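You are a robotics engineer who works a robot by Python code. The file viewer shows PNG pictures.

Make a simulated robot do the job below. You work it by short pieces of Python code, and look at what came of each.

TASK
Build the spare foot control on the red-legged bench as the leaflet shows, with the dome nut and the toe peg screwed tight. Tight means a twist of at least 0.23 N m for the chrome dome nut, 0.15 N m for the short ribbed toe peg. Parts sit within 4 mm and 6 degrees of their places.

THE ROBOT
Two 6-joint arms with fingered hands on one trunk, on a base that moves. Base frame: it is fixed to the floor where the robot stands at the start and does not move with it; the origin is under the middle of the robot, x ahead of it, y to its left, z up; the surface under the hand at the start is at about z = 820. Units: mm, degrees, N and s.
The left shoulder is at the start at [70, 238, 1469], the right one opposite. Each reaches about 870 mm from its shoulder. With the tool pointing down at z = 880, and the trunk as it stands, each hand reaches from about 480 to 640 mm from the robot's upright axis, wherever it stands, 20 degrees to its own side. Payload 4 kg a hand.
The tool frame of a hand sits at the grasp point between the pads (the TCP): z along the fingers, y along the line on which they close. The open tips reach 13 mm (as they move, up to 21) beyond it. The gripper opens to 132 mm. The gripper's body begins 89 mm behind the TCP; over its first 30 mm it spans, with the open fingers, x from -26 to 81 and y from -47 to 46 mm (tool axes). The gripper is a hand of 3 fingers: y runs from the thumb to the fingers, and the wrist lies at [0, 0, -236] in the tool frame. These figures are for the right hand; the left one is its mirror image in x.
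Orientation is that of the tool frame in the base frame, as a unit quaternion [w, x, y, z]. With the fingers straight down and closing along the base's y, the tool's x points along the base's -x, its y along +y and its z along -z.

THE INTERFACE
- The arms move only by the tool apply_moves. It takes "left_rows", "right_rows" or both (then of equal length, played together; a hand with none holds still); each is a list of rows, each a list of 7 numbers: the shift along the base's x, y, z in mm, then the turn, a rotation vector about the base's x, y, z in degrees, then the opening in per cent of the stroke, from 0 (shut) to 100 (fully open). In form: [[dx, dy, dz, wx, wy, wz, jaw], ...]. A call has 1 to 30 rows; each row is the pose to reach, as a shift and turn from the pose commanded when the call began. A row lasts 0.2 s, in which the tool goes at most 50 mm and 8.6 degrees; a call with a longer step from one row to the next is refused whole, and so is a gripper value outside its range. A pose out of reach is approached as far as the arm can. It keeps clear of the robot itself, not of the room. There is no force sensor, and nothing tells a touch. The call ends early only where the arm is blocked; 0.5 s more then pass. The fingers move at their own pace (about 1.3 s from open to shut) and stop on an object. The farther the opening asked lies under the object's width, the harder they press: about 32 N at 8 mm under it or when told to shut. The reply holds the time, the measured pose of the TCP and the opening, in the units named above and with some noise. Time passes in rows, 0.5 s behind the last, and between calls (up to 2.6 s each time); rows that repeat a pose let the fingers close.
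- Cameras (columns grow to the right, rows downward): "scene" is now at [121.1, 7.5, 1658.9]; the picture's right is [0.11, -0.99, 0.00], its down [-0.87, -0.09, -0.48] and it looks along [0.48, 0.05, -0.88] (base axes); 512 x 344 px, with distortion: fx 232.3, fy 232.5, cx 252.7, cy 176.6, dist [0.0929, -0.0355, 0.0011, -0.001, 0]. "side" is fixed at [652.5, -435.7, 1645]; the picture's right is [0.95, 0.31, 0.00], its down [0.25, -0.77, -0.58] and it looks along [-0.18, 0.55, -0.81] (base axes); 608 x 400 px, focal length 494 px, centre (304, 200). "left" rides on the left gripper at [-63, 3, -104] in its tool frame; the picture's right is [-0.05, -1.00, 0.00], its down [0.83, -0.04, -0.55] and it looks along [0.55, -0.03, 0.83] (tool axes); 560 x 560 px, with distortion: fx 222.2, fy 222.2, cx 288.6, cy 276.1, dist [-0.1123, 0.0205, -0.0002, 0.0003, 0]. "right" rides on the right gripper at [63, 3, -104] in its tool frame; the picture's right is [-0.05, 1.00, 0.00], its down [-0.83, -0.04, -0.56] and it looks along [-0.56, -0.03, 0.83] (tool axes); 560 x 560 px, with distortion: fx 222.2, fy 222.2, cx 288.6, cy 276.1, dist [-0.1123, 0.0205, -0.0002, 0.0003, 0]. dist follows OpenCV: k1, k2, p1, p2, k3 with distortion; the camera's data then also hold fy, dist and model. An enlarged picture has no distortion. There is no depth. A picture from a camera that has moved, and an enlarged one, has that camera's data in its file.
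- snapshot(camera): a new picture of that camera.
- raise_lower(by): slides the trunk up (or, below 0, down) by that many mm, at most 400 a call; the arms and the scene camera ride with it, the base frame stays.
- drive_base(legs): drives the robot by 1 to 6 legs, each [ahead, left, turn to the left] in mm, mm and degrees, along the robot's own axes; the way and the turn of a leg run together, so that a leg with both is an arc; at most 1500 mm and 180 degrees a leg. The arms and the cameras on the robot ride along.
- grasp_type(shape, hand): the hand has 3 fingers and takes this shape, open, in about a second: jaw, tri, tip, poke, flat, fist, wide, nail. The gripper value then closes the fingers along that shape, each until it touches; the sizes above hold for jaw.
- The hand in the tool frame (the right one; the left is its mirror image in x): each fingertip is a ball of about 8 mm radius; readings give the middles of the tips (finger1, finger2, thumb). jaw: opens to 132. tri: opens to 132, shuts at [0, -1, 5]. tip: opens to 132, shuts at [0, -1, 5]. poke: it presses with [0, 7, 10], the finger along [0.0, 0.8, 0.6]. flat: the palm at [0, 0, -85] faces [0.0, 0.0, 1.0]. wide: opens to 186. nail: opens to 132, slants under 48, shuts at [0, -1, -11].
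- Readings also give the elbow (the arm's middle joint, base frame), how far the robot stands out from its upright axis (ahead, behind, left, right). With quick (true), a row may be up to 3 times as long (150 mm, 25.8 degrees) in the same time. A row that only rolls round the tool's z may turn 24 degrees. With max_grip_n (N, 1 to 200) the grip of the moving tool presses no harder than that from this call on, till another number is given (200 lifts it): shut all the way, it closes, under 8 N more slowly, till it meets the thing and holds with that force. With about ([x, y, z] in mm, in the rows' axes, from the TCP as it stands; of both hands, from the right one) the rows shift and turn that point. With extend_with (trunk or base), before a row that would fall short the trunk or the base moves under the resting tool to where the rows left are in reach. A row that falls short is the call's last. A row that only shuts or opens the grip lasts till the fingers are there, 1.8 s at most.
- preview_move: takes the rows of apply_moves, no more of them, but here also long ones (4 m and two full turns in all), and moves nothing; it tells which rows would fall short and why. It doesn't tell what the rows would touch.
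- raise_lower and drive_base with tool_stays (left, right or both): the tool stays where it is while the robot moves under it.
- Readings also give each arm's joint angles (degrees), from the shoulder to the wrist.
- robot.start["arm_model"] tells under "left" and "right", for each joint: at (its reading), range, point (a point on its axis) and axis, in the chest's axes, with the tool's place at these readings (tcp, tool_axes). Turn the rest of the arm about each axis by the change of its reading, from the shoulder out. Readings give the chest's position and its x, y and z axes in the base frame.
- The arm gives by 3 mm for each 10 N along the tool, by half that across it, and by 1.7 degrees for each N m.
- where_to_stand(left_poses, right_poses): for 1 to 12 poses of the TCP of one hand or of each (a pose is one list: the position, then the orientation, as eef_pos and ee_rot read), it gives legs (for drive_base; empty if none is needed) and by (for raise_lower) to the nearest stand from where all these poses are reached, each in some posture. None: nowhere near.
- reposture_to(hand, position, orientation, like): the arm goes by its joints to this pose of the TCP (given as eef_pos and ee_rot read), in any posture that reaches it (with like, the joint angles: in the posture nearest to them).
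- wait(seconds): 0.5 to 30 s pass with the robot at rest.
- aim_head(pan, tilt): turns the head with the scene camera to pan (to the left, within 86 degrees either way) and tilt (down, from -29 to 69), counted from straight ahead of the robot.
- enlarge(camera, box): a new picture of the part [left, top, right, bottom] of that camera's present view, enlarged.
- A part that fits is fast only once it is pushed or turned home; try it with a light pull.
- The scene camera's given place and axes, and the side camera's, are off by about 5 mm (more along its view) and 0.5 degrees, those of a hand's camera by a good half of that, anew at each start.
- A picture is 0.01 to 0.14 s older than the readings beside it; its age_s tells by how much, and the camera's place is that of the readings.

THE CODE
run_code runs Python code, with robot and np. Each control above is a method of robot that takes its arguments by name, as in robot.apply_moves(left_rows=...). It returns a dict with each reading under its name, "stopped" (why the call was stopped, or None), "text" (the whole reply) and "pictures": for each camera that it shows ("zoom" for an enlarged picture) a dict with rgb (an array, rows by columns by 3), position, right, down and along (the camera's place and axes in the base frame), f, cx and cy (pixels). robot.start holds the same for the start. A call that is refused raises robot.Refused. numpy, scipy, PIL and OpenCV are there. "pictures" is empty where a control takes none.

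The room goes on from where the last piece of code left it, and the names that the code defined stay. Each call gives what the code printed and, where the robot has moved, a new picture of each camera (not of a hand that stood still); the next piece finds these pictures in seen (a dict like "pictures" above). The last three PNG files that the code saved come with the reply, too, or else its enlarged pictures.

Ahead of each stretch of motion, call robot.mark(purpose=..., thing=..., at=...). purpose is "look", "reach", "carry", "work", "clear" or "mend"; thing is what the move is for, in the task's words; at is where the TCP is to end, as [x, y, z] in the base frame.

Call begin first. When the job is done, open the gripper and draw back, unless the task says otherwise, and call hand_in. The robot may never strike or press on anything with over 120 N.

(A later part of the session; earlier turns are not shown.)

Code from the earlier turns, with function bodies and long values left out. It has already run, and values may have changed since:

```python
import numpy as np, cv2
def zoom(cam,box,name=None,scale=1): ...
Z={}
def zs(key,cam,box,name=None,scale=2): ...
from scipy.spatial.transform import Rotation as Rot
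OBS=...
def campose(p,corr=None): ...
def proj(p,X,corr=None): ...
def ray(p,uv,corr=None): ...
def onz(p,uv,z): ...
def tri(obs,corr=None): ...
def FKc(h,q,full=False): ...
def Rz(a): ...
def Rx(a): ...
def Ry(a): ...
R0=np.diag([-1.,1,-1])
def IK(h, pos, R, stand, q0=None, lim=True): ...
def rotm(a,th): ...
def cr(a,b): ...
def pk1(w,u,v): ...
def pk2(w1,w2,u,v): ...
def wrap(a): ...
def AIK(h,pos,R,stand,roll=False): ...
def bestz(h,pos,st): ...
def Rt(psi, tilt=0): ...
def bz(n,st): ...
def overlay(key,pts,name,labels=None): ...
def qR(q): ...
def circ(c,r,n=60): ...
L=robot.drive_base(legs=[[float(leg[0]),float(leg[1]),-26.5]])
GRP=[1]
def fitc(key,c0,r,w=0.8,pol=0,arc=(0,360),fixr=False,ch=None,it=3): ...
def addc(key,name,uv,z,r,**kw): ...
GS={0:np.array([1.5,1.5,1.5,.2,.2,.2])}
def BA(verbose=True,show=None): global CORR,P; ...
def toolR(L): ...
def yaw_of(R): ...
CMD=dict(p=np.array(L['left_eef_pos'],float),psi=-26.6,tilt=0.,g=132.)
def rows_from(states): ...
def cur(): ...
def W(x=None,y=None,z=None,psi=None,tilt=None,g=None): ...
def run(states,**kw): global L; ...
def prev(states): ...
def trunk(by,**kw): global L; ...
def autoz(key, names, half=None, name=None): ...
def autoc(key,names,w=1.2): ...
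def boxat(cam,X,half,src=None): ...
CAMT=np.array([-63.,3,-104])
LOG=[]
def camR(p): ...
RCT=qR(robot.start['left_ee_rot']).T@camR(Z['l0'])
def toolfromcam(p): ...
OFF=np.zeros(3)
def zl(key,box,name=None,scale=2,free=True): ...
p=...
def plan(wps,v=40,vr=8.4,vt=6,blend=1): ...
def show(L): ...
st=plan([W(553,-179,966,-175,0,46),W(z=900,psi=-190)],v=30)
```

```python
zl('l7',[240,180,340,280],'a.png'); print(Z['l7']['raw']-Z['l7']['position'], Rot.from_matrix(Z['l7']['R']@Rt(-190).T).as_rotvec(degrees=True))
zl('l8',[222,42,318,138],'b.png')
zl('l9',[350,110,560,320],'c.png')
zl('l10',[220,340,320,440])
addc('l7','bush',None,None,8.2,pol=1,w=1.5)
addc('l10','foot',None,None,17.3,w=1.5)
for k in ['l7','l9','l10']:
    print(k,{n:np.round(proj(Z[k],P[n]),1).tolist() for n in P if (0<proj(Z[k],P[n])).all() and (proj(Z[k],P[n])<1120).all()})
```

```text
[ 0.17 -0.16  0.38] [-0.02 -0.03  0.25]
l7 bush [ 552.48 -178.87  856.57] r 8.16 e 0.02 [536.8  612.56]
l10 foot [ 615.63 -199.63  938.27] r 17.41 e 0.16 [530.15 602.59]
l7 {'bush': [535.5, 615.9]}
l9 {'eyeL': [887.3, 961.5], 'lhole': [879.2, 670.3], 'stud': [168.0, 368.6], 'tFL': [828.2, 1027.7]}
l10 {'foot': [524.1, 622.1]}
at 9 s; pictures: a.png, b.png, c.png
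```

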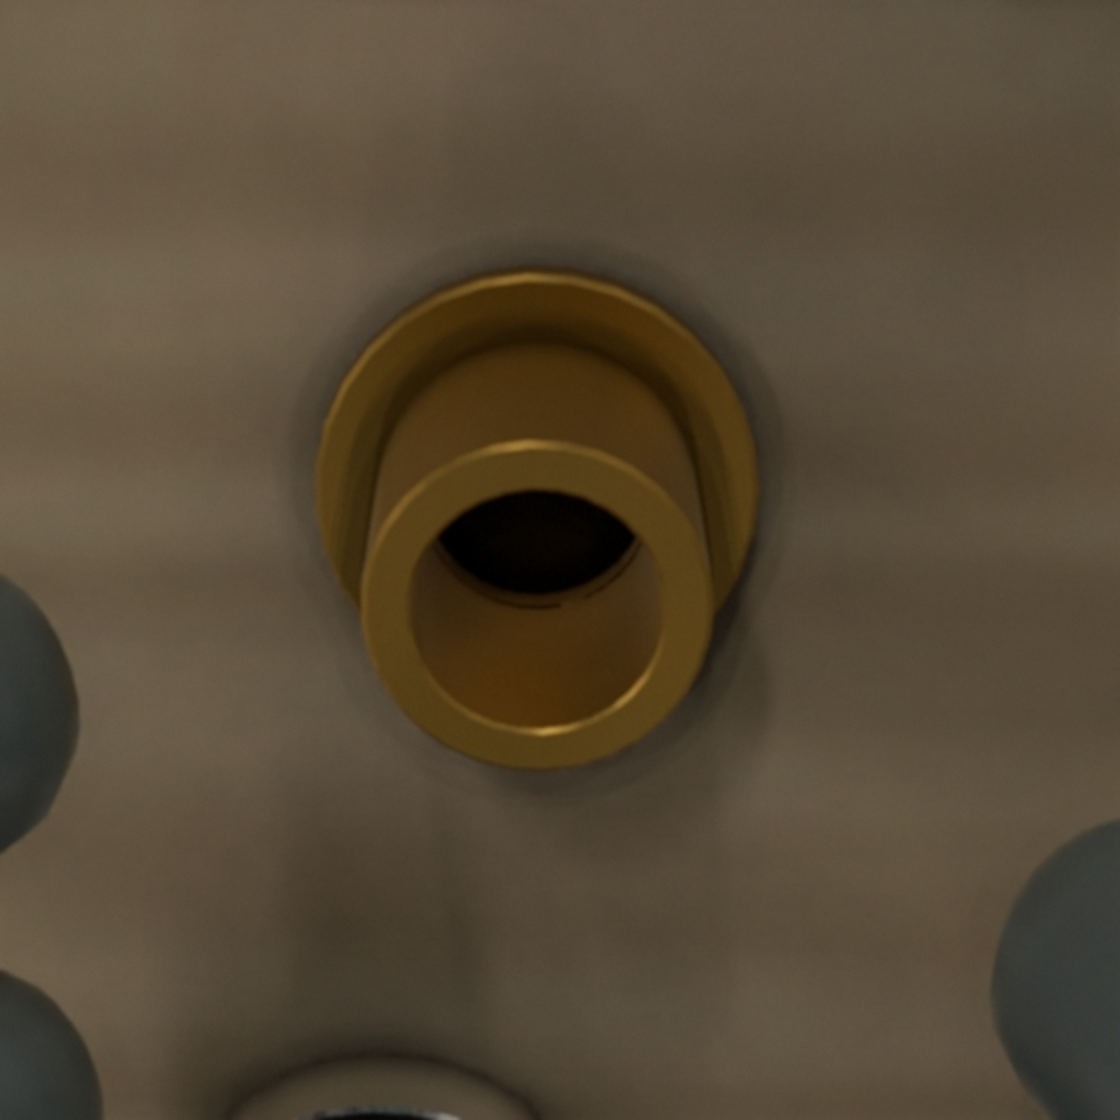

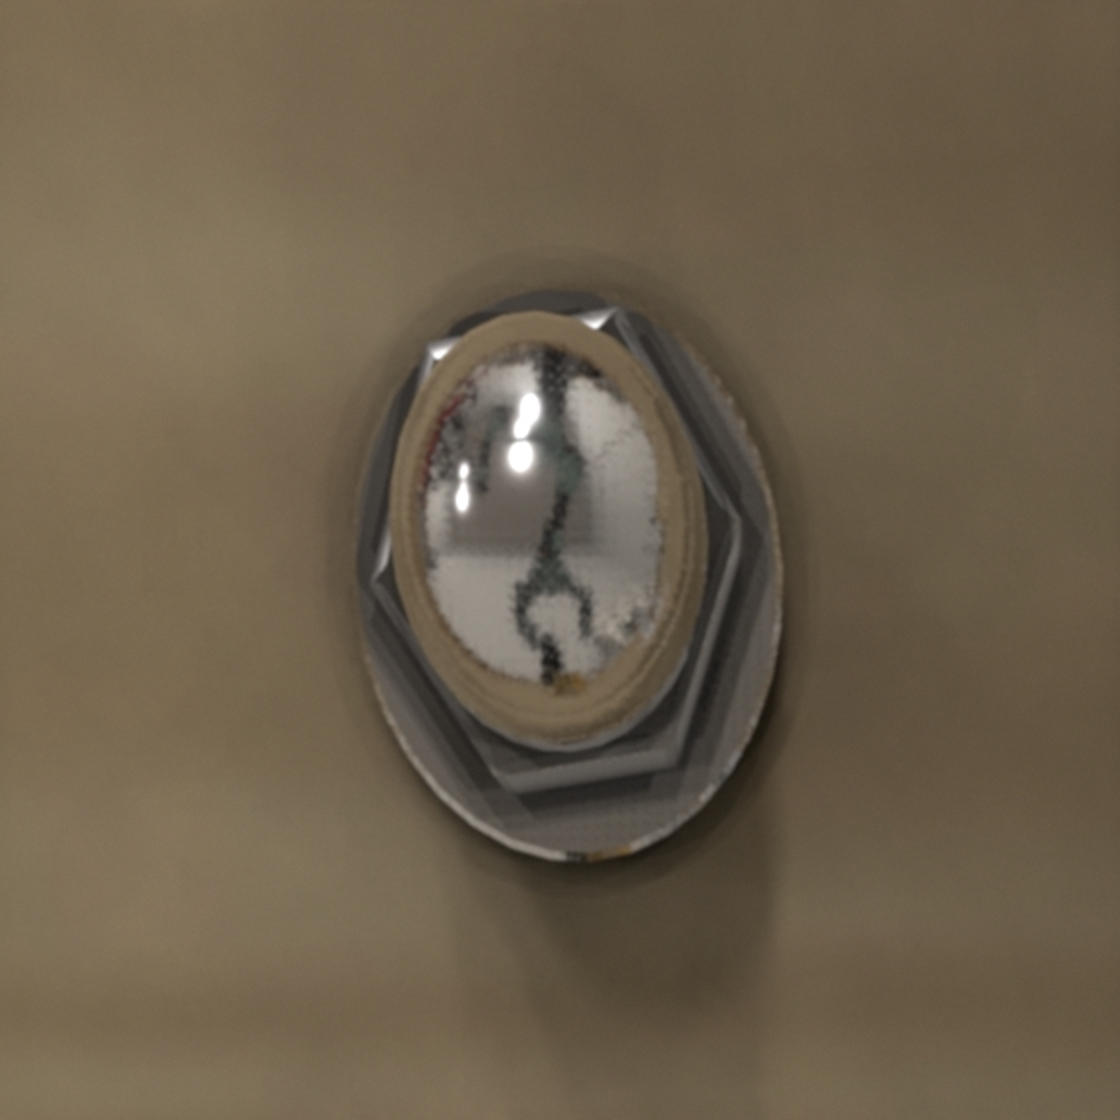

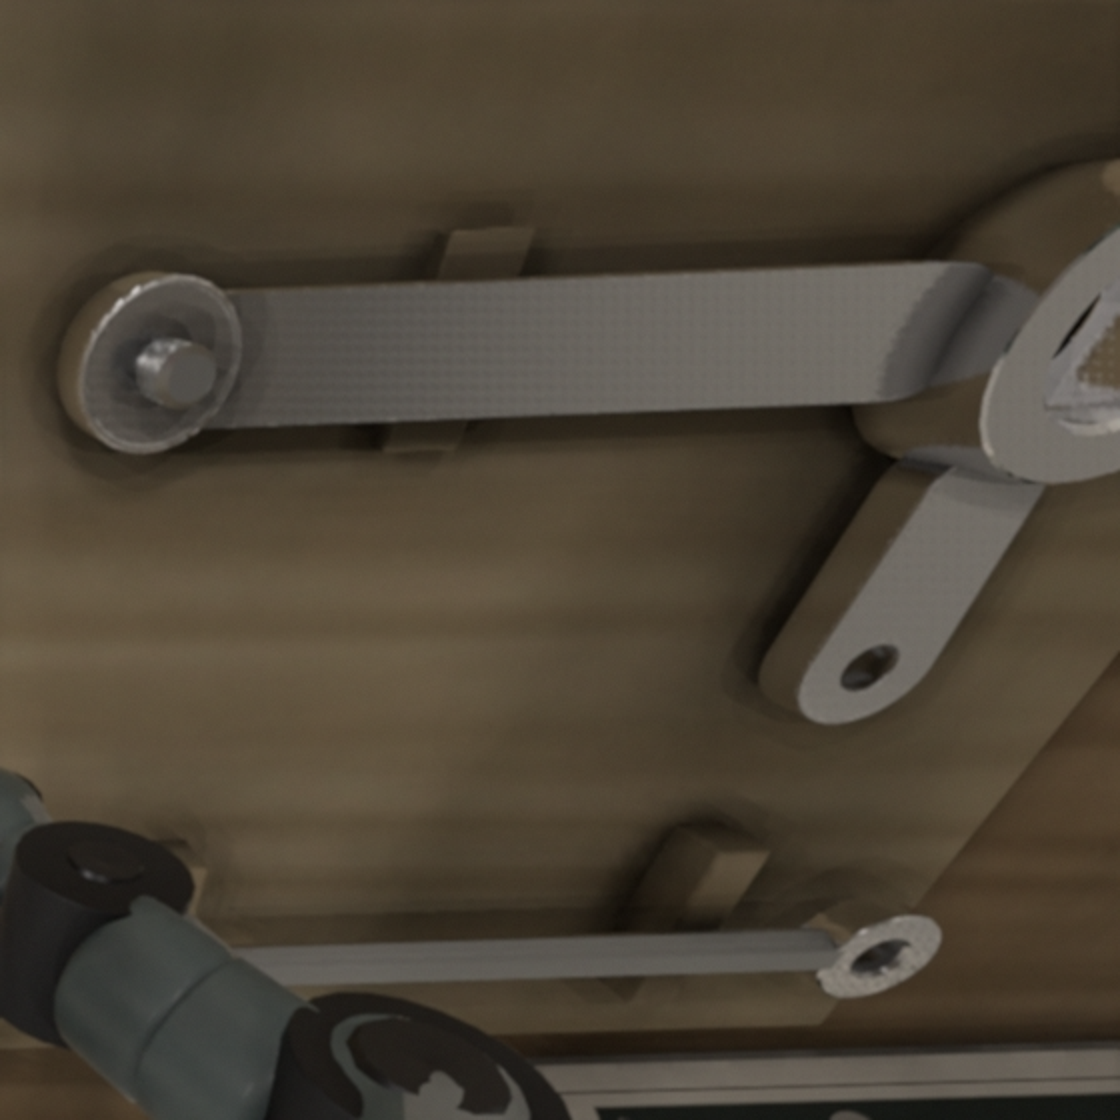

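```python
OBS['l9']=dict(stud=(188,374),eyeL=(880,956),tFL=(819,1023))
addc('l9','lhole',(870,667),845.1,4.1,pol=1)
OBS['l1']['stud']=(641,783); OBS['l3']['stud']=(376,921)
addc('l10','foot',None,None,8.2,pol=1,w=2)
zs('d7','side',[372,84,396,100],'a.png',2)
BA(show=['bush','foot','eyeL','eyeR','lhole','hub','stud','post','tFL','toe','pin'])
overlay('l10',[circ(P['foot'],17.4),circ(P['foot'],8.2)],'b.png')
```

```text
l9 lhole [578.37  16.66 845.1 ] r 4.14 e 0.07 [869.46 668.22]
l10 foot [ 616.03 -199.83  938.27] r 7.22 e 0.27 [527.83 606.52]
scene [ 0.04  3.26 -7.78  0.17  0.41 -0.6 ]
side [-3.78  0.69  1.4   0.07 -0.11  0.25]
left [-0.07 -0.24  1.35  0.03 -0.02  0.31]
right [ 1.24  3.59  1.29  0.25  0.28 -0.15]
grp 0 [-0.05 -0.25  0.58  0.16 -0.14 -0.1 ]
grp 1 [0.23 0.1  0.15 0.   0.   0.02]
grp 2 [-0.22 -0.1  -0.16 -0.   -0.02  0.01]
grp 3 [-0.01  0.01 -0.01 -0.    0.02 -0.01]
bush [ 552.39 -179.06  856.33] {'l1': [0.5, 0.0], 'r0': [-0.5, 0.3], 'l3': [-1.1, 0.1], 'd5': [-1.5, -2.5], 'l5': [-0.6, -0.1], 'l7': [-0.9, -0.4]}
eyeL [640.78  43.82 852.07] {'d0': [-0.2, 0.7], 'l1': [-0.6, -0.7], 's0': [0.1, -0.5], 's1': [-0.6, -0.2], 'l4': [0.6, 1.2], 'l9': [-0.3, 0.6]}
eyeR [ 625.22 -135.38  852.06] {'l1': [0.4, -0.1], 's0': [-0.2, -0.0], 'r0': [0.3, -0.6], 'l3': [-0.3, -1.0], 'd5': [0.7, 0.3], 'l5': [0.2, 1.1]}
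foot [ 617.34 -200.48  937.76] {'s0': [-0.1, -0.1], 'r0': [0.3, -0.3], 'l3': [0.7, 0.2], 'd5': [-1.0, -3.6], 'l5': [0.4, -0.5], 'l10': [0.6, -0.1]}
hub [527.14  23.09 851.87] {'d0': [-0.3, 0.3], 'l1': [0.3, 1.7], 's0': [-0.7, 0.6], 'l4': [-0.4, -0.3], 'l6': [-0.2, -0.6]}
lhole [578.87  18.4  844.39] {'d0': [-0.5, -0.8], 'l1': [0.1, 0.1], 's0': [-0.1, -0.4], 's1': [0.2, -0.3], 'l4': [0.1, -1.3], 'l9': [0.2, -0.4]}
pin [448.61 -13.32 864.16] {'d0': [-0.1, 1.8], 's0': [0.6, 0.6], 'r0': [0.8, 0.1], 'l4': [-0.0, -0.4]}
post [571.13 299.89 999.32] {'d1': [1.6, -0.7], 'l0': [0.4, -0.0], 's1': [-0.9, 0.8]}
stud [ 514.99 -111.41  857.29] {'l1': [-0.3, -1.6], 'l3': [0.1, 4.5], 'l9': [-0.4, 0.4]}
tFL [680.87  69.15 831.91] {'d0': [0.4, 1.3], 'l1': [-0.1, 0.3], 's0': [1.0, -0.8], 's1': [0.4, -0.4], 'l4': [0.1, -0.3], 'l9': [0.7, -0.1]}
toe [464.58  32.99 887.31] {'d0': [-0.8, -0.7], 's0': [-0.4, -0.3], 's1': [0.0, 0.4], 'r0': [-0.4, 0.2], 'l4': [0.3, 0.0], 'l6': [-0.3, 0.2]}
at 9 s; pictures: a.png, b.png
```

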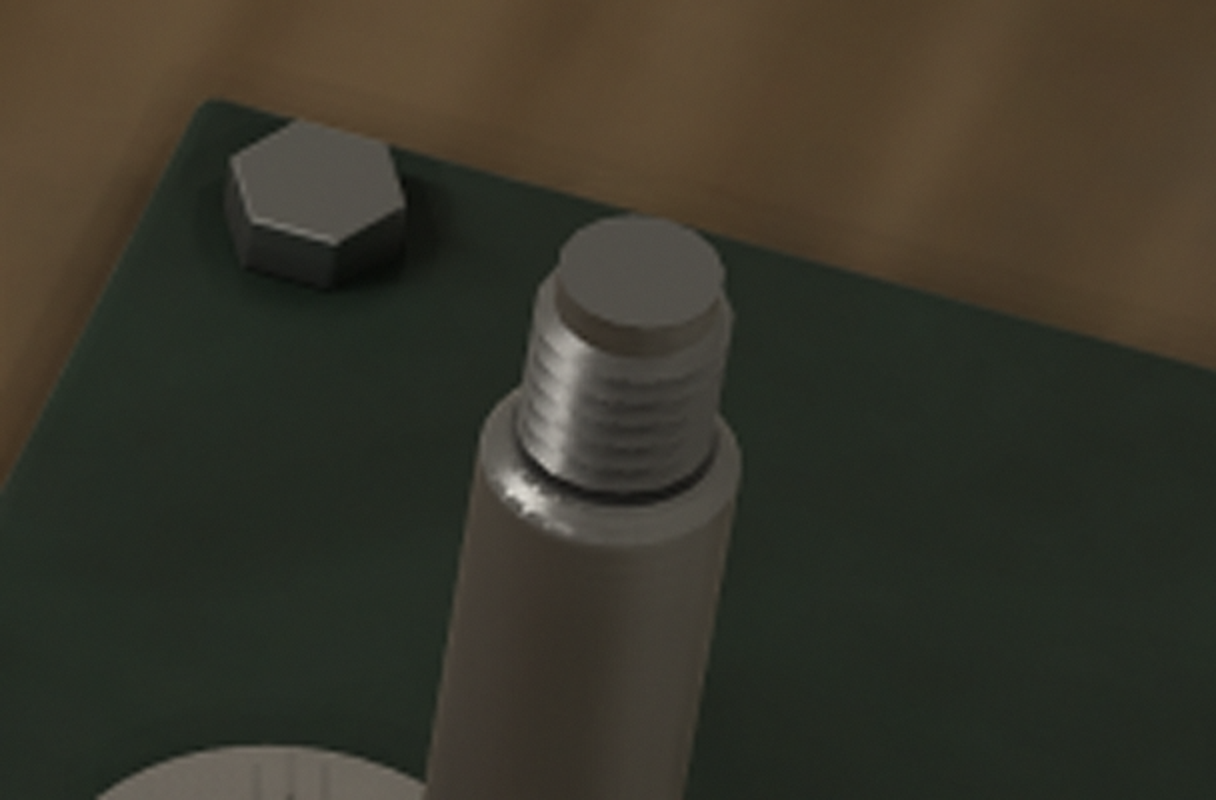

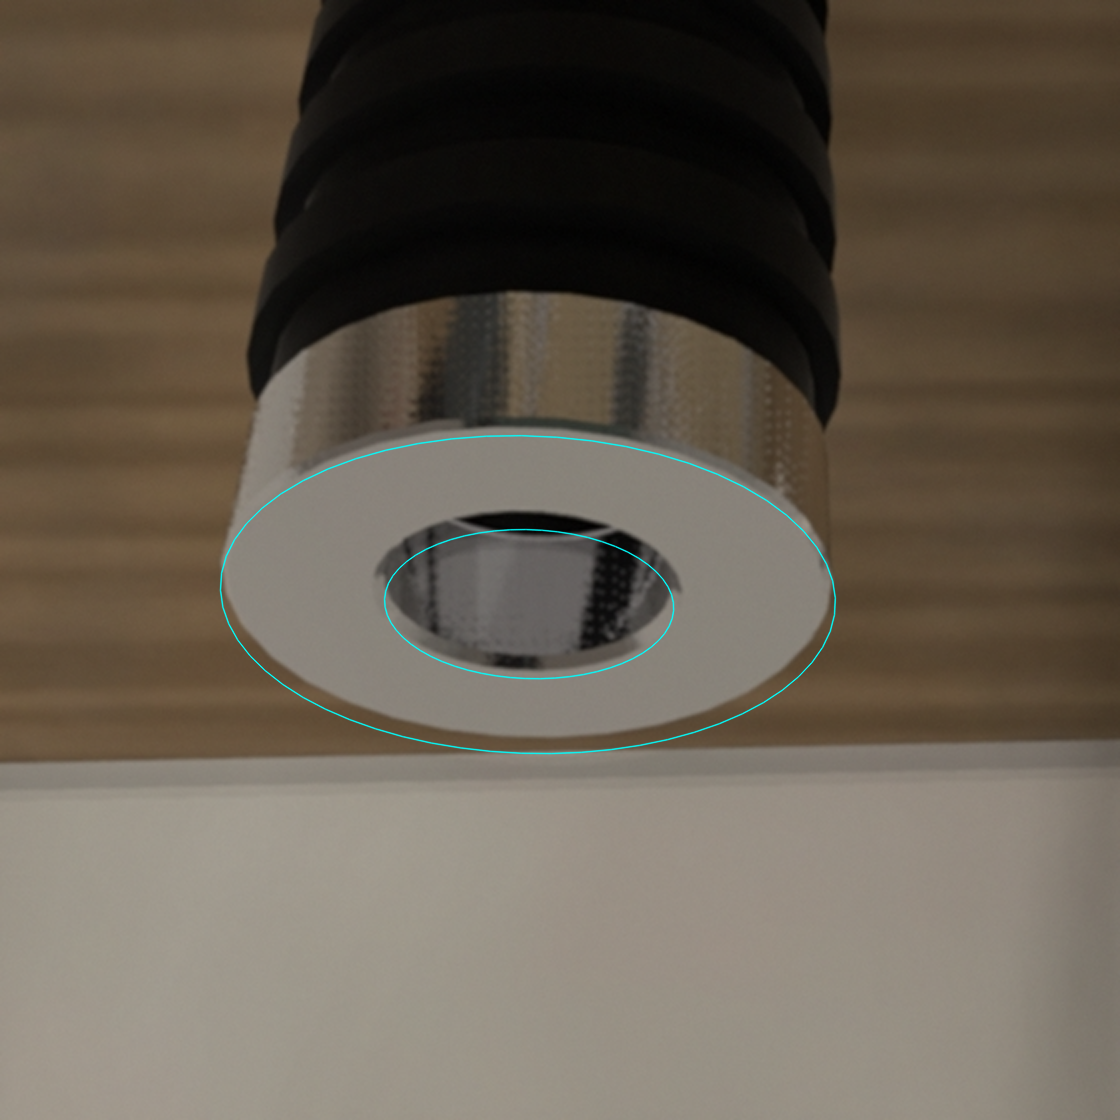

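```python
OBS['l10']['foot']=(528,594.5)
OBS['d7']={}; addc('d7','post',(641,271),999.3,4.95,w=0.5); del OBS['d1']['post']
BA(show=['bush','foot','post'])
def grip(g,n=None,**kw):
    s=cur(); s[5]=g
    if n is not None: kw['max_grip_n']=n
    return run([s],**kw)
st=plan([W(553.0,-177.2,852,g=38)],v=18)
run(st)
grip(0,10);
```

```text
d7 post [571.82 300.34 999.3 ] r 4.93 e 0.04 [641.03 271.41]
scene [ 0.72  2.8  -8.5   0.14  0.35 -0.57]
side [-4.91  0.95  1.17  0.09 -0.04  0.19]
left [-0.06 -0.25  1.22  0.03 -0.03  0.29]
right [ 0.92  3.46  1.52  0.25  0.35 -0.13]
grp 0 [-0.36 -0.33  0.42  0.14 -0.13 -0.09]
grp 1 [0.26 0.1  0.16 0.   0.   0.02]
grp 2 [-0.22 -0.14 -0.09 -0.   -0.01  0.01]
grp 3 [ 0.    0.07 -0.08 -0.    0.02 -0.01]
bush [ 552.45 -179.09  856.14] {'l1': [0.6, 0.0], 'r0': [-0.6, 0.6], 'l3': [-0.9, -0.1], 'd5': [-1.4, -2.3], 'l5': [-0.3, -0.2], 'l7': [-0.4, -0.6]}
foot [ 617.38 -200.56  937.24] {'s0': [-0.3, 0.2], 'r0': [0.3, -0.7], 'l3': [0.6, 0.2], 'd5': [-0.5, -2.0], 'l5': [0.2, -0.5], 'l10': [0.4, 0.1]}
post [571.45 300.2  999.88] {'l0': [0.4, -0.2], 's1': [-1.0, 0.0], 'd7': [-2.0, -2.3]}
t 10.0 stop None cmd [ 553.  -177.2  852. ] psi -190.0 d [-1.1 -0.1 -0.3] dcam None roterr [ 0.1  -0.12  0.24] w 37.4
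  tips [[-11.7, 26.7, 5.4], [12.4, 27.4, 5.4], [0.6, -27.6, 4.0]] q [32.5, -5.3, 0.0, 49.9, -4.7, -82.3, -69.7] chest z 1414.0
t 11.4 stop None cmd [ 553.  -177.2  852. ] psi -190.0 d [-1.1  0.8 -0.5] dcam None roterr [ 0.1  -0.12  0.24] w 15.9
  tips [[-12.0, 14.7, 4.7], [11.8, 14.7, 4.8], [0.1, -15.2, 4.4]] q [32.3, -5.3, 0.0, 50.1, -4.7, -82.4, -69.8] chest z 1414.0
at 11 s; pictures: scene, left, side
```

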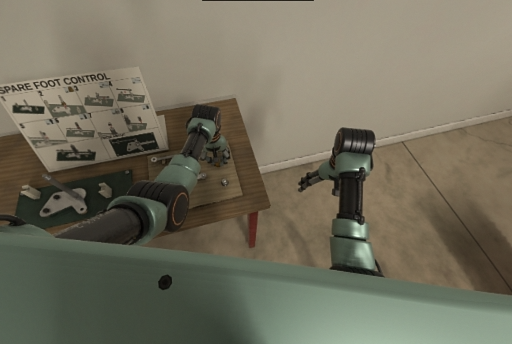

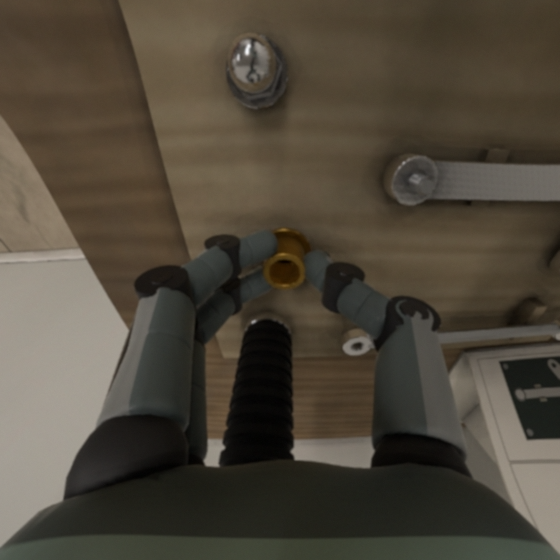

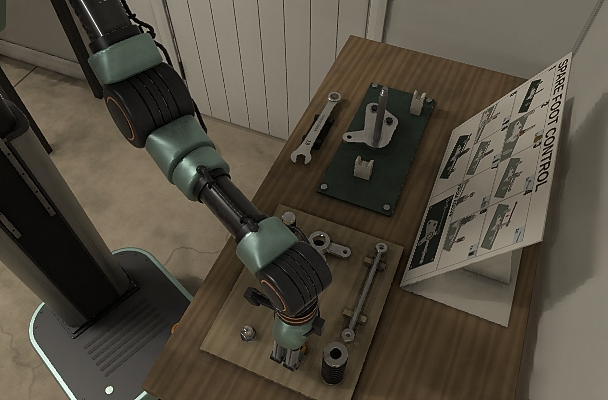

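```python
zl('h0',[240,215,336,311],'a.png')
c,r,e=fitc('h0',P['bush'],8.2,pol=1,w=1.5); print(c,r,e,'in tool',Z['h0']['R'].T@(c-Z['h0']['tcp']))
robot.mark(purpose='carry',thing='brass bush',at=[571.5,300,1030])
st=plan([W(z=880),W(553,-150,950),W(568,200,1045,-182),W(571.6,301,1045,-180),W(z=1032)],v=[15,35,45,40,12])
prev(st); run(st);
```

```text
[ 553.38 -179.02  856.14] 8.234761091719776 0.06951188846388276 in tool [ 1.28  1.83 -4.21]
left hand would fall short: row 15, 16 (row 15: the arm can't take that pose from this posture; short by 10.0 mm and 0.0 degrees; another posture of the arm reaches the last pose; with extend_with the robot looks for a place from which the rows are in reach)
left fingertips at the last pose, as now bent (base frame): [[559.0, 287.0, 1028.0], [583.0, 285.0, 1027.0], [571.0, 316.0, 1028.0]]
t 15.4 stop None cmd [ 571.6  301.  1032. ] psi -180.0 d [ 1.3 -8.2  6.1] dcam None roterr [-0.11  0.11 -0.23] w 0.0
  tips [[-12.7, 2.7, 4.1], [11.8, 3.6, 3.8], [1.1, -3.0, 1.8]] q [-24.0, 90.4, 0.0, 85.0, 92.8, -66.0, -69.1] chest z 1411.7
at 15 s; pictures: scene, left, side, a.png
```

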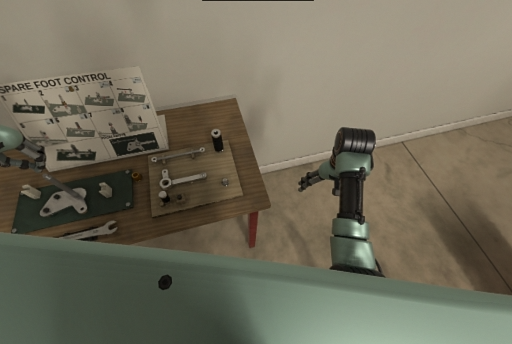

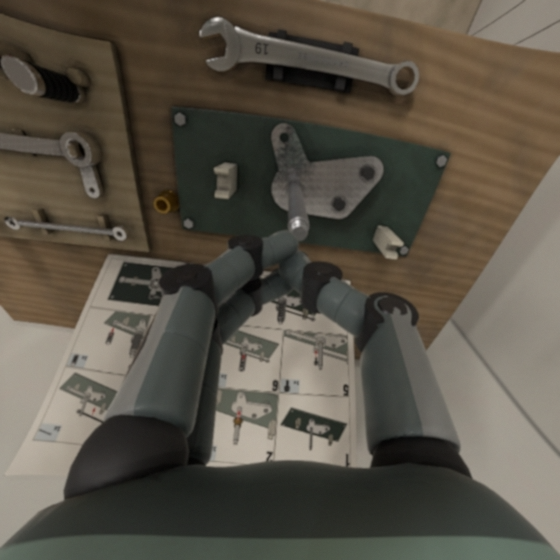

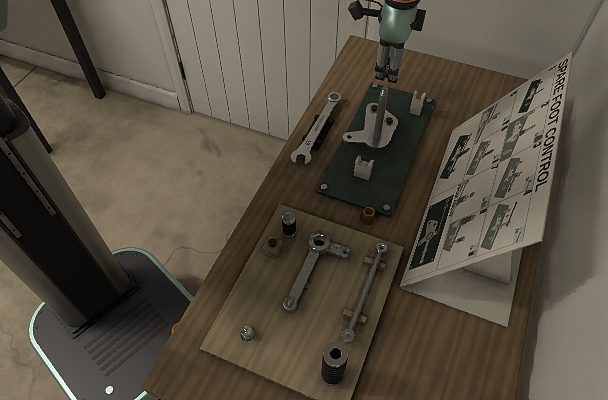

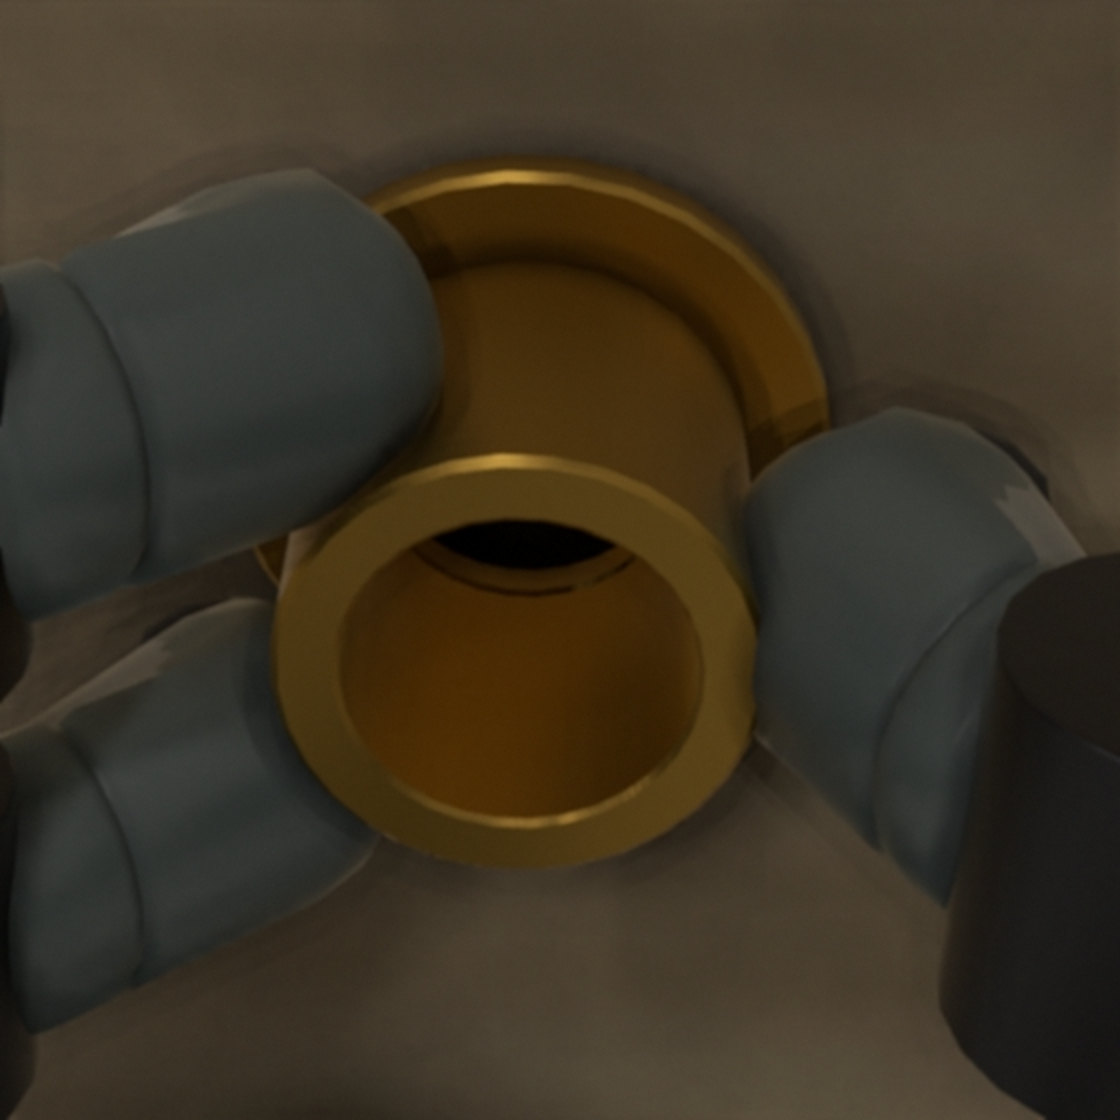

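```python
print(L['text'])
zs('d8','side',[345,195,393,227],'a.png')
zl('l11',[120,155,216,251],'b.png',free=False)
zs('s5','scene',[95,150,185,210],'c.png')
```

```text
t: 15.4
left_eef_pos: [572.9, 292.8, 1038.1]
left_ee_rot: [0.001, 1.0, -0.002, -0.001]
left_grip_width: 0.0
left_shape: jaw
left_fingertips: [[-12.7, 2.7, 4.1], [11.8, 3.6, 3.8], [1.1, -3.0, 1.8]]
left_joint angles: [-24.0, 90.4, 0.0, 85.0, 92.8, -66.0, -69.1]
left_elbow: [289.0, 371.3, 1405.7]
left hand out of reach, approached as far as the arm can: row 16 (row 16: the arm can't take that pose from this posture; short by 10.0 mm and 0.0 degrees)
right_eef_pos: [284.9, -469.3, 930.6]
right_ee_rot: [-0.002, 0.23, 0.973, -0.001]
right_grip_width: 132.0
right_shape: jaw
right_fingertips: [[12.0, 74.1, 4.7], [-12.1, 73.5, 5.5], [-0.4, -74.9, 4.5]]
right_joint angles: [10.5, -7.9, 0.0, 96.2, -8.0, -106.7, -90.9]
right_elbow: [7.4, -328.7, 1108.4]
left joints allow a turn about the tool's z of: [100.0, -240.0]
trunk travel left (down, up): [-859.0, 81.0]
robot x, y, heading: [-51.6, -84.3, -26.7]
stands out: [508.0, 265.0, 669.0, 297.0]
chest position: [-44.7, -85.0, 1411.7]
chest axes: [[0.8938, -0.4484, -0.0018], [0.4484, 0.8938, -0.0015], [0.0023, 0.0006, 1.0]]
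head pan, tilt: [6.1, 61.3]
at 15 s; pictures: a.png, b.png, c.png
```

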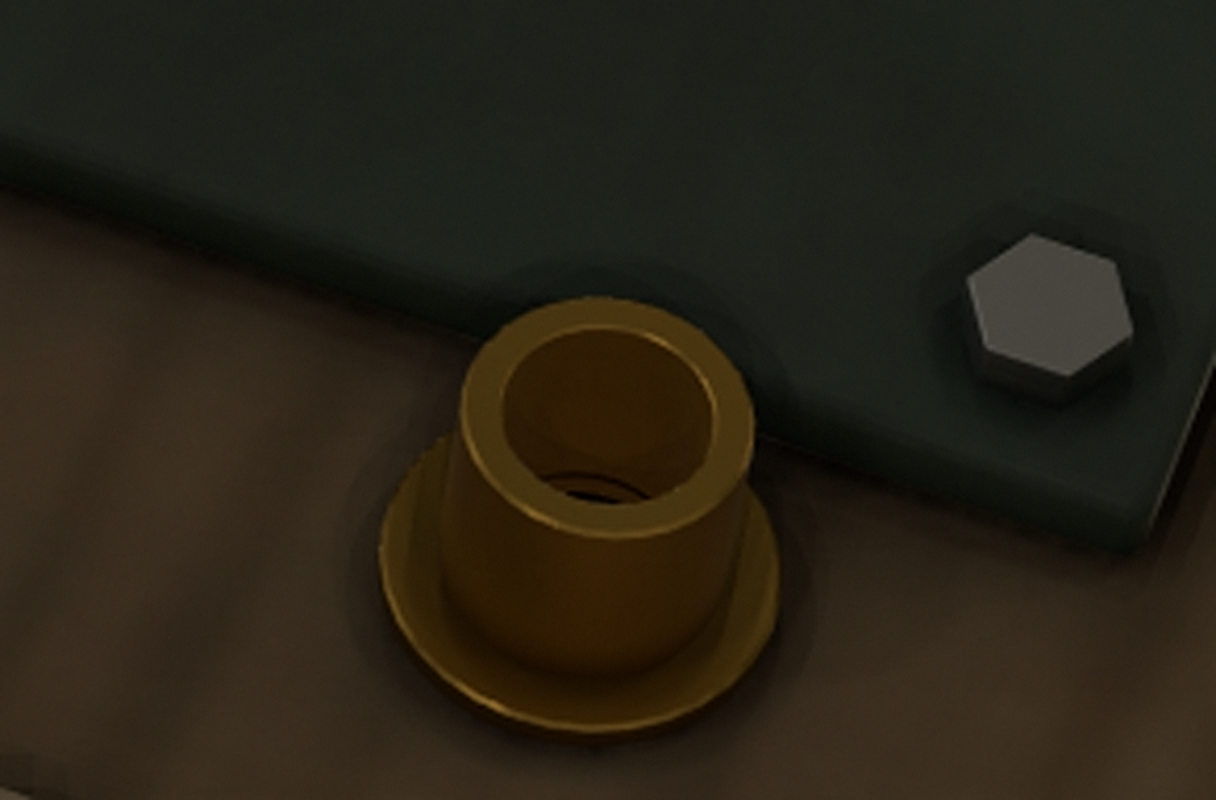

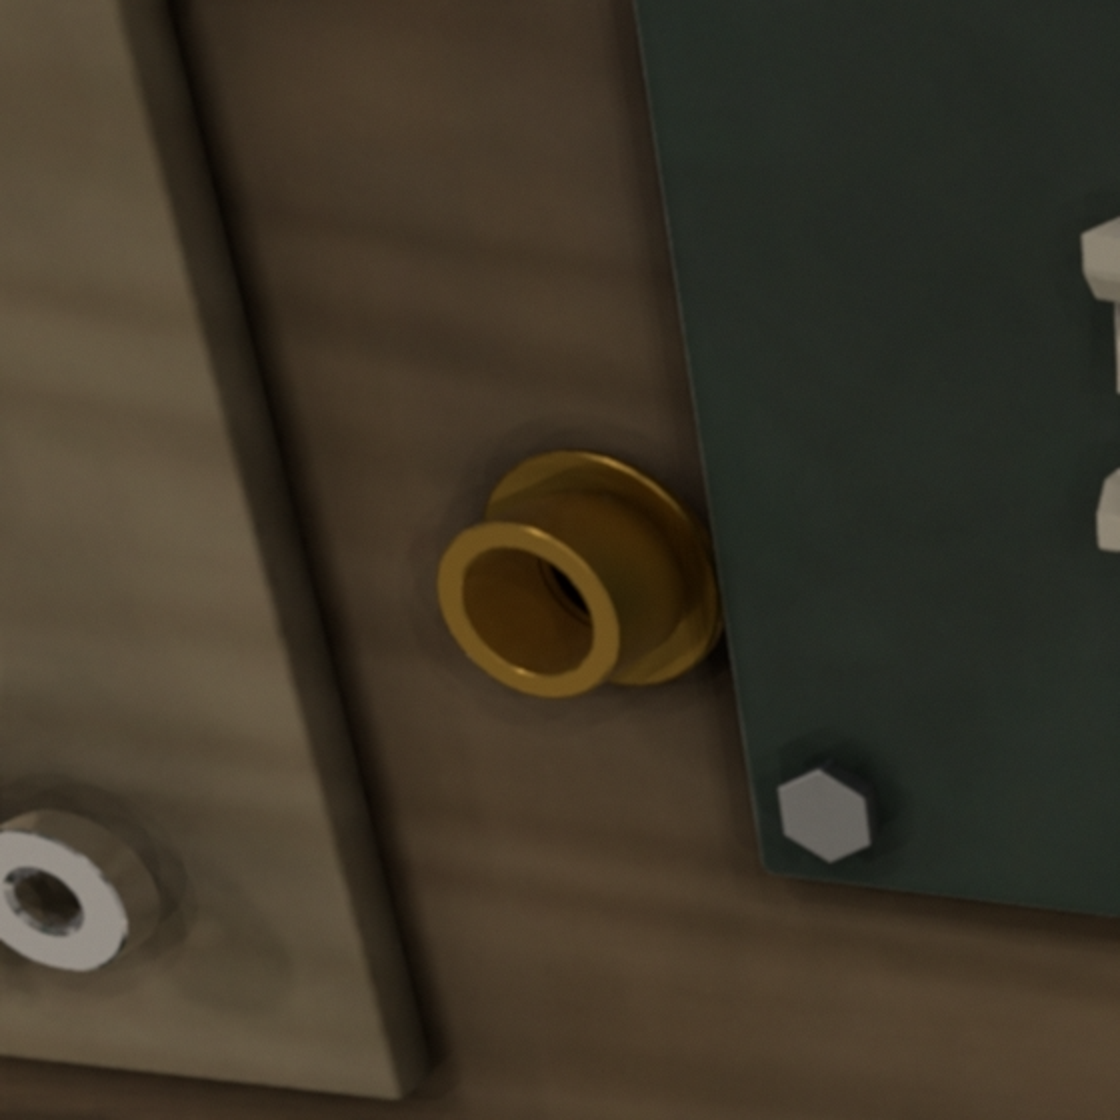

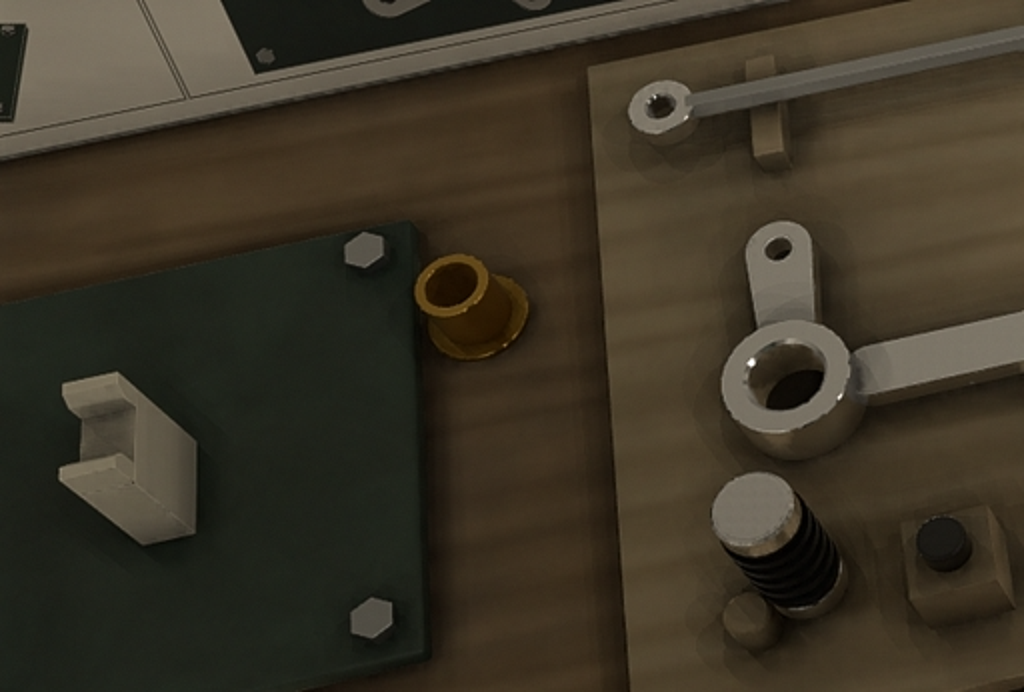

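```python
o=[('d8',(608,415)),('l11',(528,610)),('s5',(452,284))]
print(tri(o),tri(o[:2]))
c,r,e=fitc('d8',onz(Z['d8'],(608,415),844.3),8.2,pol=1); print(c,r,e)
ST=(-49.5,-84.5,-26.65)
for cz in (1414,1450,1494):
    for n,pp in [('post',(571,300,1030)),('post',(571,300,1060)),('posthi',(571,300,1100)),('post',(571,300,930)),('lev',(566,250,1030)),('rod',(630,385,890)),('pin',(622,295,895)),('bush',(600,120,840))]:
        print(cz,n,pp,*AIK('left',pp,Rt(-180),(*ST,cz),True))
def sph(key,c,r):
    C,R=campose(Z[key]); d=c-C; D=np.linalg.norm(d); d/=D; a=np.cross(d,[1,0,0.3]);a/=np.linalg.norm(a);b=np.cross(d,a)
    t=np.linspace(0,2*np.pi,60); rr=r*np.sqrt(1-(r/D)**2); return c-d*r*r/D+rr*(np.outer(np.cos(t),a)+np.outer(np.sin(t),b))
p=Z['h0']; overlay('h0',[sph('h0',p['tcp']+p['R']@np.array(t),8) for t in [[-12.0, 14.7, 4.7], [11.8, 14.7, 4.8], [0.1, -15.2, 4.4]]],'a.png')
zl('h1',[240,215,336,311],free=False); p=Z['h1']; overlay('h1',[sph('h1',p['tcp']+p['R']@np.array(t),8) for t in L['left_fingertips']],'b.png')
```

```text
[599.38 118.81 846.11] [598.74 119.09 844.74]
[599.96 119.71 844.3 ] 8.272744980837365 0.02528244124118388
1414 post (571, 300, 1030) [-14.5   80.18   0.    82.71  82.12 -74.55 -70.8 ] 40.45253906706154
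1414 post (571, 300, 1060) None -99
1414 posthi (571, 300, 1100) None -99
1414 post (571, 300, 930) [ -1.39  57.85   0.    70.49  59.73 -78.59 -80.12] 36.4055906168322
1414 lev (566, 250, 1030) [ -6.82  72.08   0.    89.21  72.18 -83.11 -64.11] 31.89009921872173
1414 rod (630, 385, 890) None -99
1414 pin (622, 295, 895) [ 21.03  45.61   0.    45.29  42.88 -78.36 -94.24] 20.291736207052907
1414 bush (600, 120, 840) [ 19.88  27.15   0.    56.77  25.81 -80.13 -78.06] 31.767011565842495
1450 post (571, 300, 1030) [ -7.94  69.93   0.    79.14  71.68 -78.65 -73.75] 36.35073311606155
1450 post (571, 300, 1060) [-12.9   77.98   0.    82.18  79.85 -75.76 -71.25] 39.235887426859875
1450 posthi (571, 300, 1100) None -99
1450 post (571, 300, 930) [  2.13  52.35   0.    64.03  54.42 -76.63 -84.23] 38.370535314242716
1450 lev (566, 250, 1030) [ -4.26  64.59   0.    85.76  64.94 -84.1  -67.2 ] 30.90145531380108
1450 rod (630, 385, 890) None -99
1450 pin (622, 295, 895) [ 27.14  41.9    0.    32.31  38.7  -71.73 -99.83] 7.307352359858953
1450 bush (600, 120, 840) [ 23.35  24.87   0.    45.65  23.83 -72.77 -81.28] 20.647279303466973
1494 post (571, 300, 1030) [ -3.28  61.23   0.    73.54  63.04 -79.15 -78.  ] 35.84599833423289
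1494 post (571, 300, 1060) [ -6.3   66.91   0.    77.51  68.67 -79.13 -75.04] 35.871742633854126
1494 posthi (571, 300, 1100) [-12.02  76.69   0.    81.81  78.52 -76.39 -71.56] 38.60978112575866
1494 post (571, 300, 930) [  7.25  46.41   0.    53.86  48.84 -72.61 -89.95] 28.860690273156337
1494 lev (566, 250, 1030) [ -1.7   56.97   0.    80.41  57.57 -83.27 -71.44] 31.72763671038473
1494 rod (630, 385, 890) None -99
1494 pin (622, 295, 895) None -99
1494 bush (600, 120, 840) [ 35.04  22.08   0.    18.38  21.37 -57.54 -88.37] -6.618917315157148
at 15 s; pictures: a.png, b.png
```

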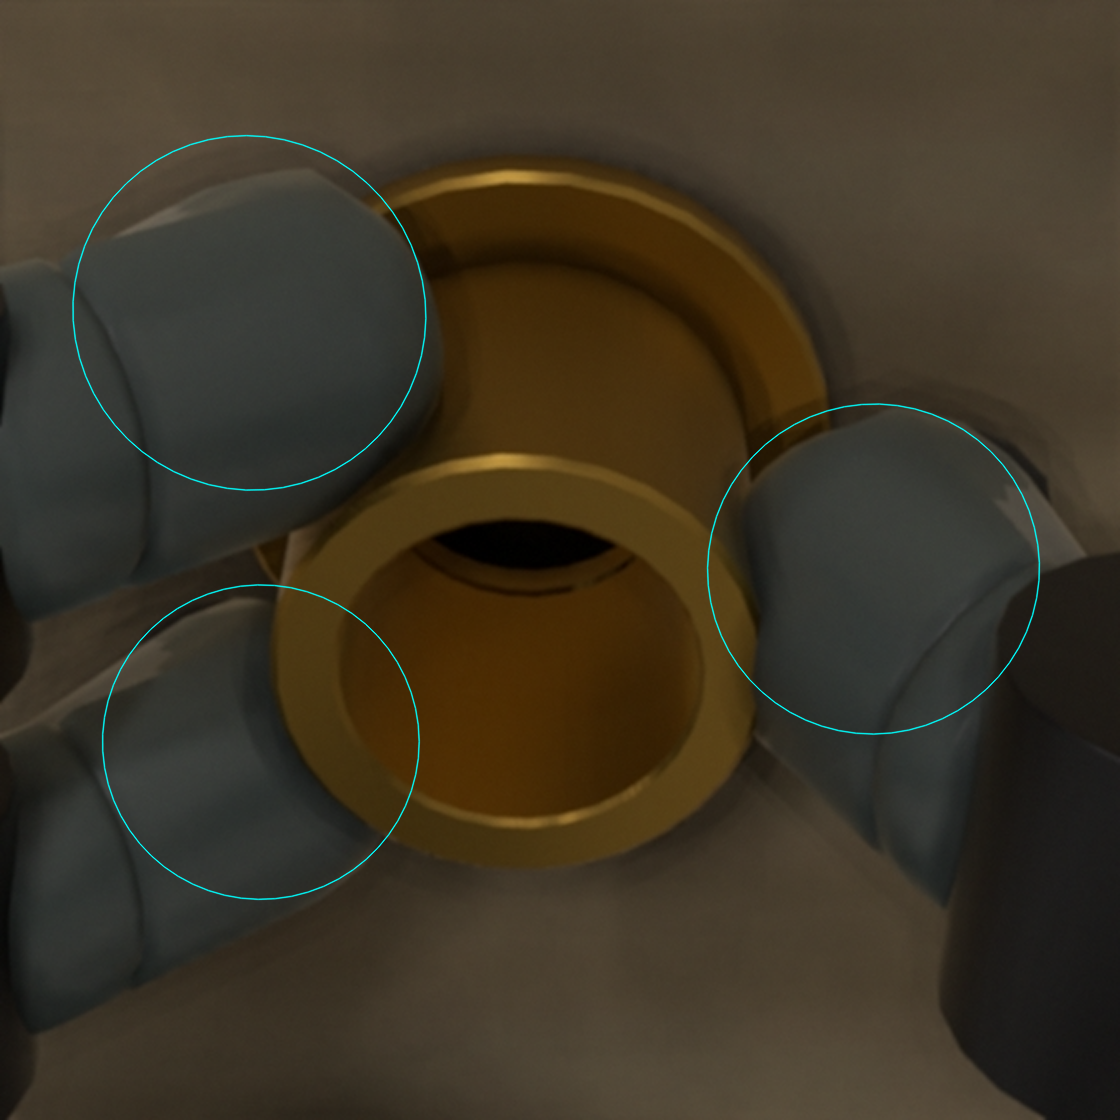

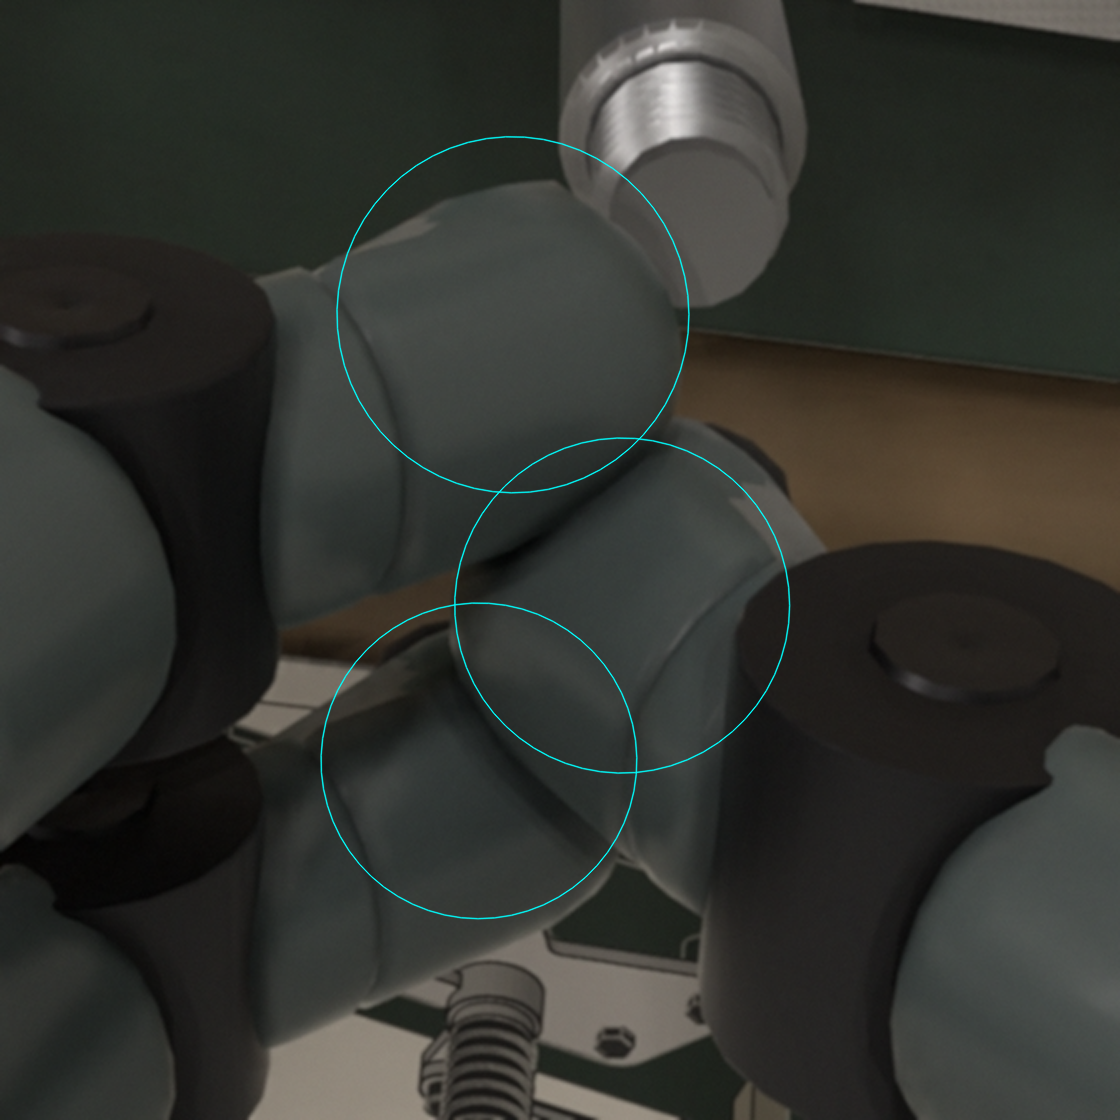

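```python
def marg(pos,R,st,cz):
    q,m=AIK('left',pos,R,(*st,cz))
    if q is None: return -99
    return float(min(m,(75-q[1])*0.6))
poses={'bush':((600,120,840),R0),'bushpost':((571,300,1035),R0),'bushlo':((571,300,930),R0),
 'lever':((522,-27,850),R0),'levhi':((566,250,1030),R0),'levp':((566,250,880),R0),'rod':((632,-46,852),R0),'rodp':((630,385,888),R0),'rodhi':((630,385,930),R0),
 'pin':((448,-14,864),R0),'pinup':((448,-14,920),R0),'pinp':((622,295,895),R0),
 'foot':((617,-201,915),R0),'footup':((617,-201,960),R0),'posthi':((571,300,1090),R0),'footlo':((571,300,965),R0),'nut':((463,-179,845),R0),'nutup':((463,-179,880),R0),'post':((571,300,1000),R0),'toe':((463,33,880),R0),'toeup':((463,33,930),R0),
 'toep':((558,162,930),R0)}
def bz(n,st): return max((marg(*poses[n],st,cz),cz) for cz in range(1294,1495,20))
for names in (['nutup','posthi','foot','rodp','nut','footup','pinup'],['rodp','pinup','lever','rod','bushpost','posthi','toeup']):
    res=[]
    for sx in range(-100,101,25):
        for sy in range(-250,51,25):
            for hd in (-27,-24,-21,-18,-15,-12,-9,-6,-3,0):
                m=99
                for n in names:
                    m=min(m,bz(n,(sx,sy,hd))[0])
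                    if m<0:break
                if m>=0: res.append((round(float(m),1),sx,sy,hd))
    res.sort(reverse=True);print(res[:25])
```

```text
[(8.1, -50, -100, -21), (7.7, -50, -50, -24), (7.4, -50, -75, -24), (7.1, -25, -100, -21), (7.1, -50, -75, -21), (6.8, -25, -125, -18), (6.2, -75, -75, -27), (5.8, -50, -100, -24), (5.7, -50, -25, -27), (5.6, -25, -125, -21), (5.5, 0, -150, -18), (5.2, 25, -175, -15), (5.2, -25, -75, -21), (5.0, 50, -225, -12), (5.0, -25, -50, -24), (4.8, 0, -125, -18), (4.7, 25, -200, -15), (4.7, 0, -150, -15), (4.7, -25, -100, -18), (4.5, 0, -175, -18), (4.4, -25, -125, -15), (4.1, -25, -25, -24), (3.7, -25, 0, -27), (3.6, -25, -150, -21), (3.5, 50, -200, -12)]
[(15.6, -25, -100, -15), (15.4, 0, -125, -12), (15.4, -50, -25, -21), (15.2, 25, -150, -9), (15.0, 50, -175, -6), (14.9, 75, -200, -3), (14.7, 100, -225, 0), (14.3, -50, -50, -21), (14.1, -25, -50, -18), (14.1, -25, -75, -18), (14.0, -50, -50, -18), (13.9, 0, -100, -15), (13.8, 100, -200, -3), (13.8, 25, -125, -12), (13.8, -50, 0, -24), (13.7, 75, -175, -6), (13.7, 50, -150, -9), (13.6, -25, -75, -15), (13.5, -25, -25, -21), (13.5, -50, 50, -27), (13.2, -75, -25, -24), (13.1, 0, -100, -12), (13.1, -50, 25, -24), (12.9, -50, 0, -21), (12.7, 100, -225, -3)]
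at 15 s; pictures: none, as the robot has not moved
```

```python
zl('l12',[165,100,315,250],'a.png',free=False)
zl('l13',[325,140,465,280],'b.png',free=False)
zs('d9','side',[340,148,392,184],'c.png')
for k in ['l11','l12','l13','h1']:
    print(k,{n:np.round(proj(Z[k],P[n]),1).tolist() for n in P if (0<proj(Z[k],P[n])).all() and (proj(Z[k],P[n])<1120).all()})
```

```text
l11 {'bFR': [828.6, 829.8], 'eyeL': [50.6, 915.5], 'tFL': [404.6, 1111.4]}
l12 {'bFR': [242.1, 946.6], 'bNR': [144.9, 184.4], 'bhole': [888.6, 358.4], 'post': [989.0, 1033.7]}
l13 {'bFL': [573.5, 904.6], 'bNL': [901.8, 221.5], 'kA': [314.4, 349.3], 'kB': [100.9, 586.5]}
h1 {'post': [687.1, 262.1]}
at 15 s; pictures: a.png, b.png, c.png
```

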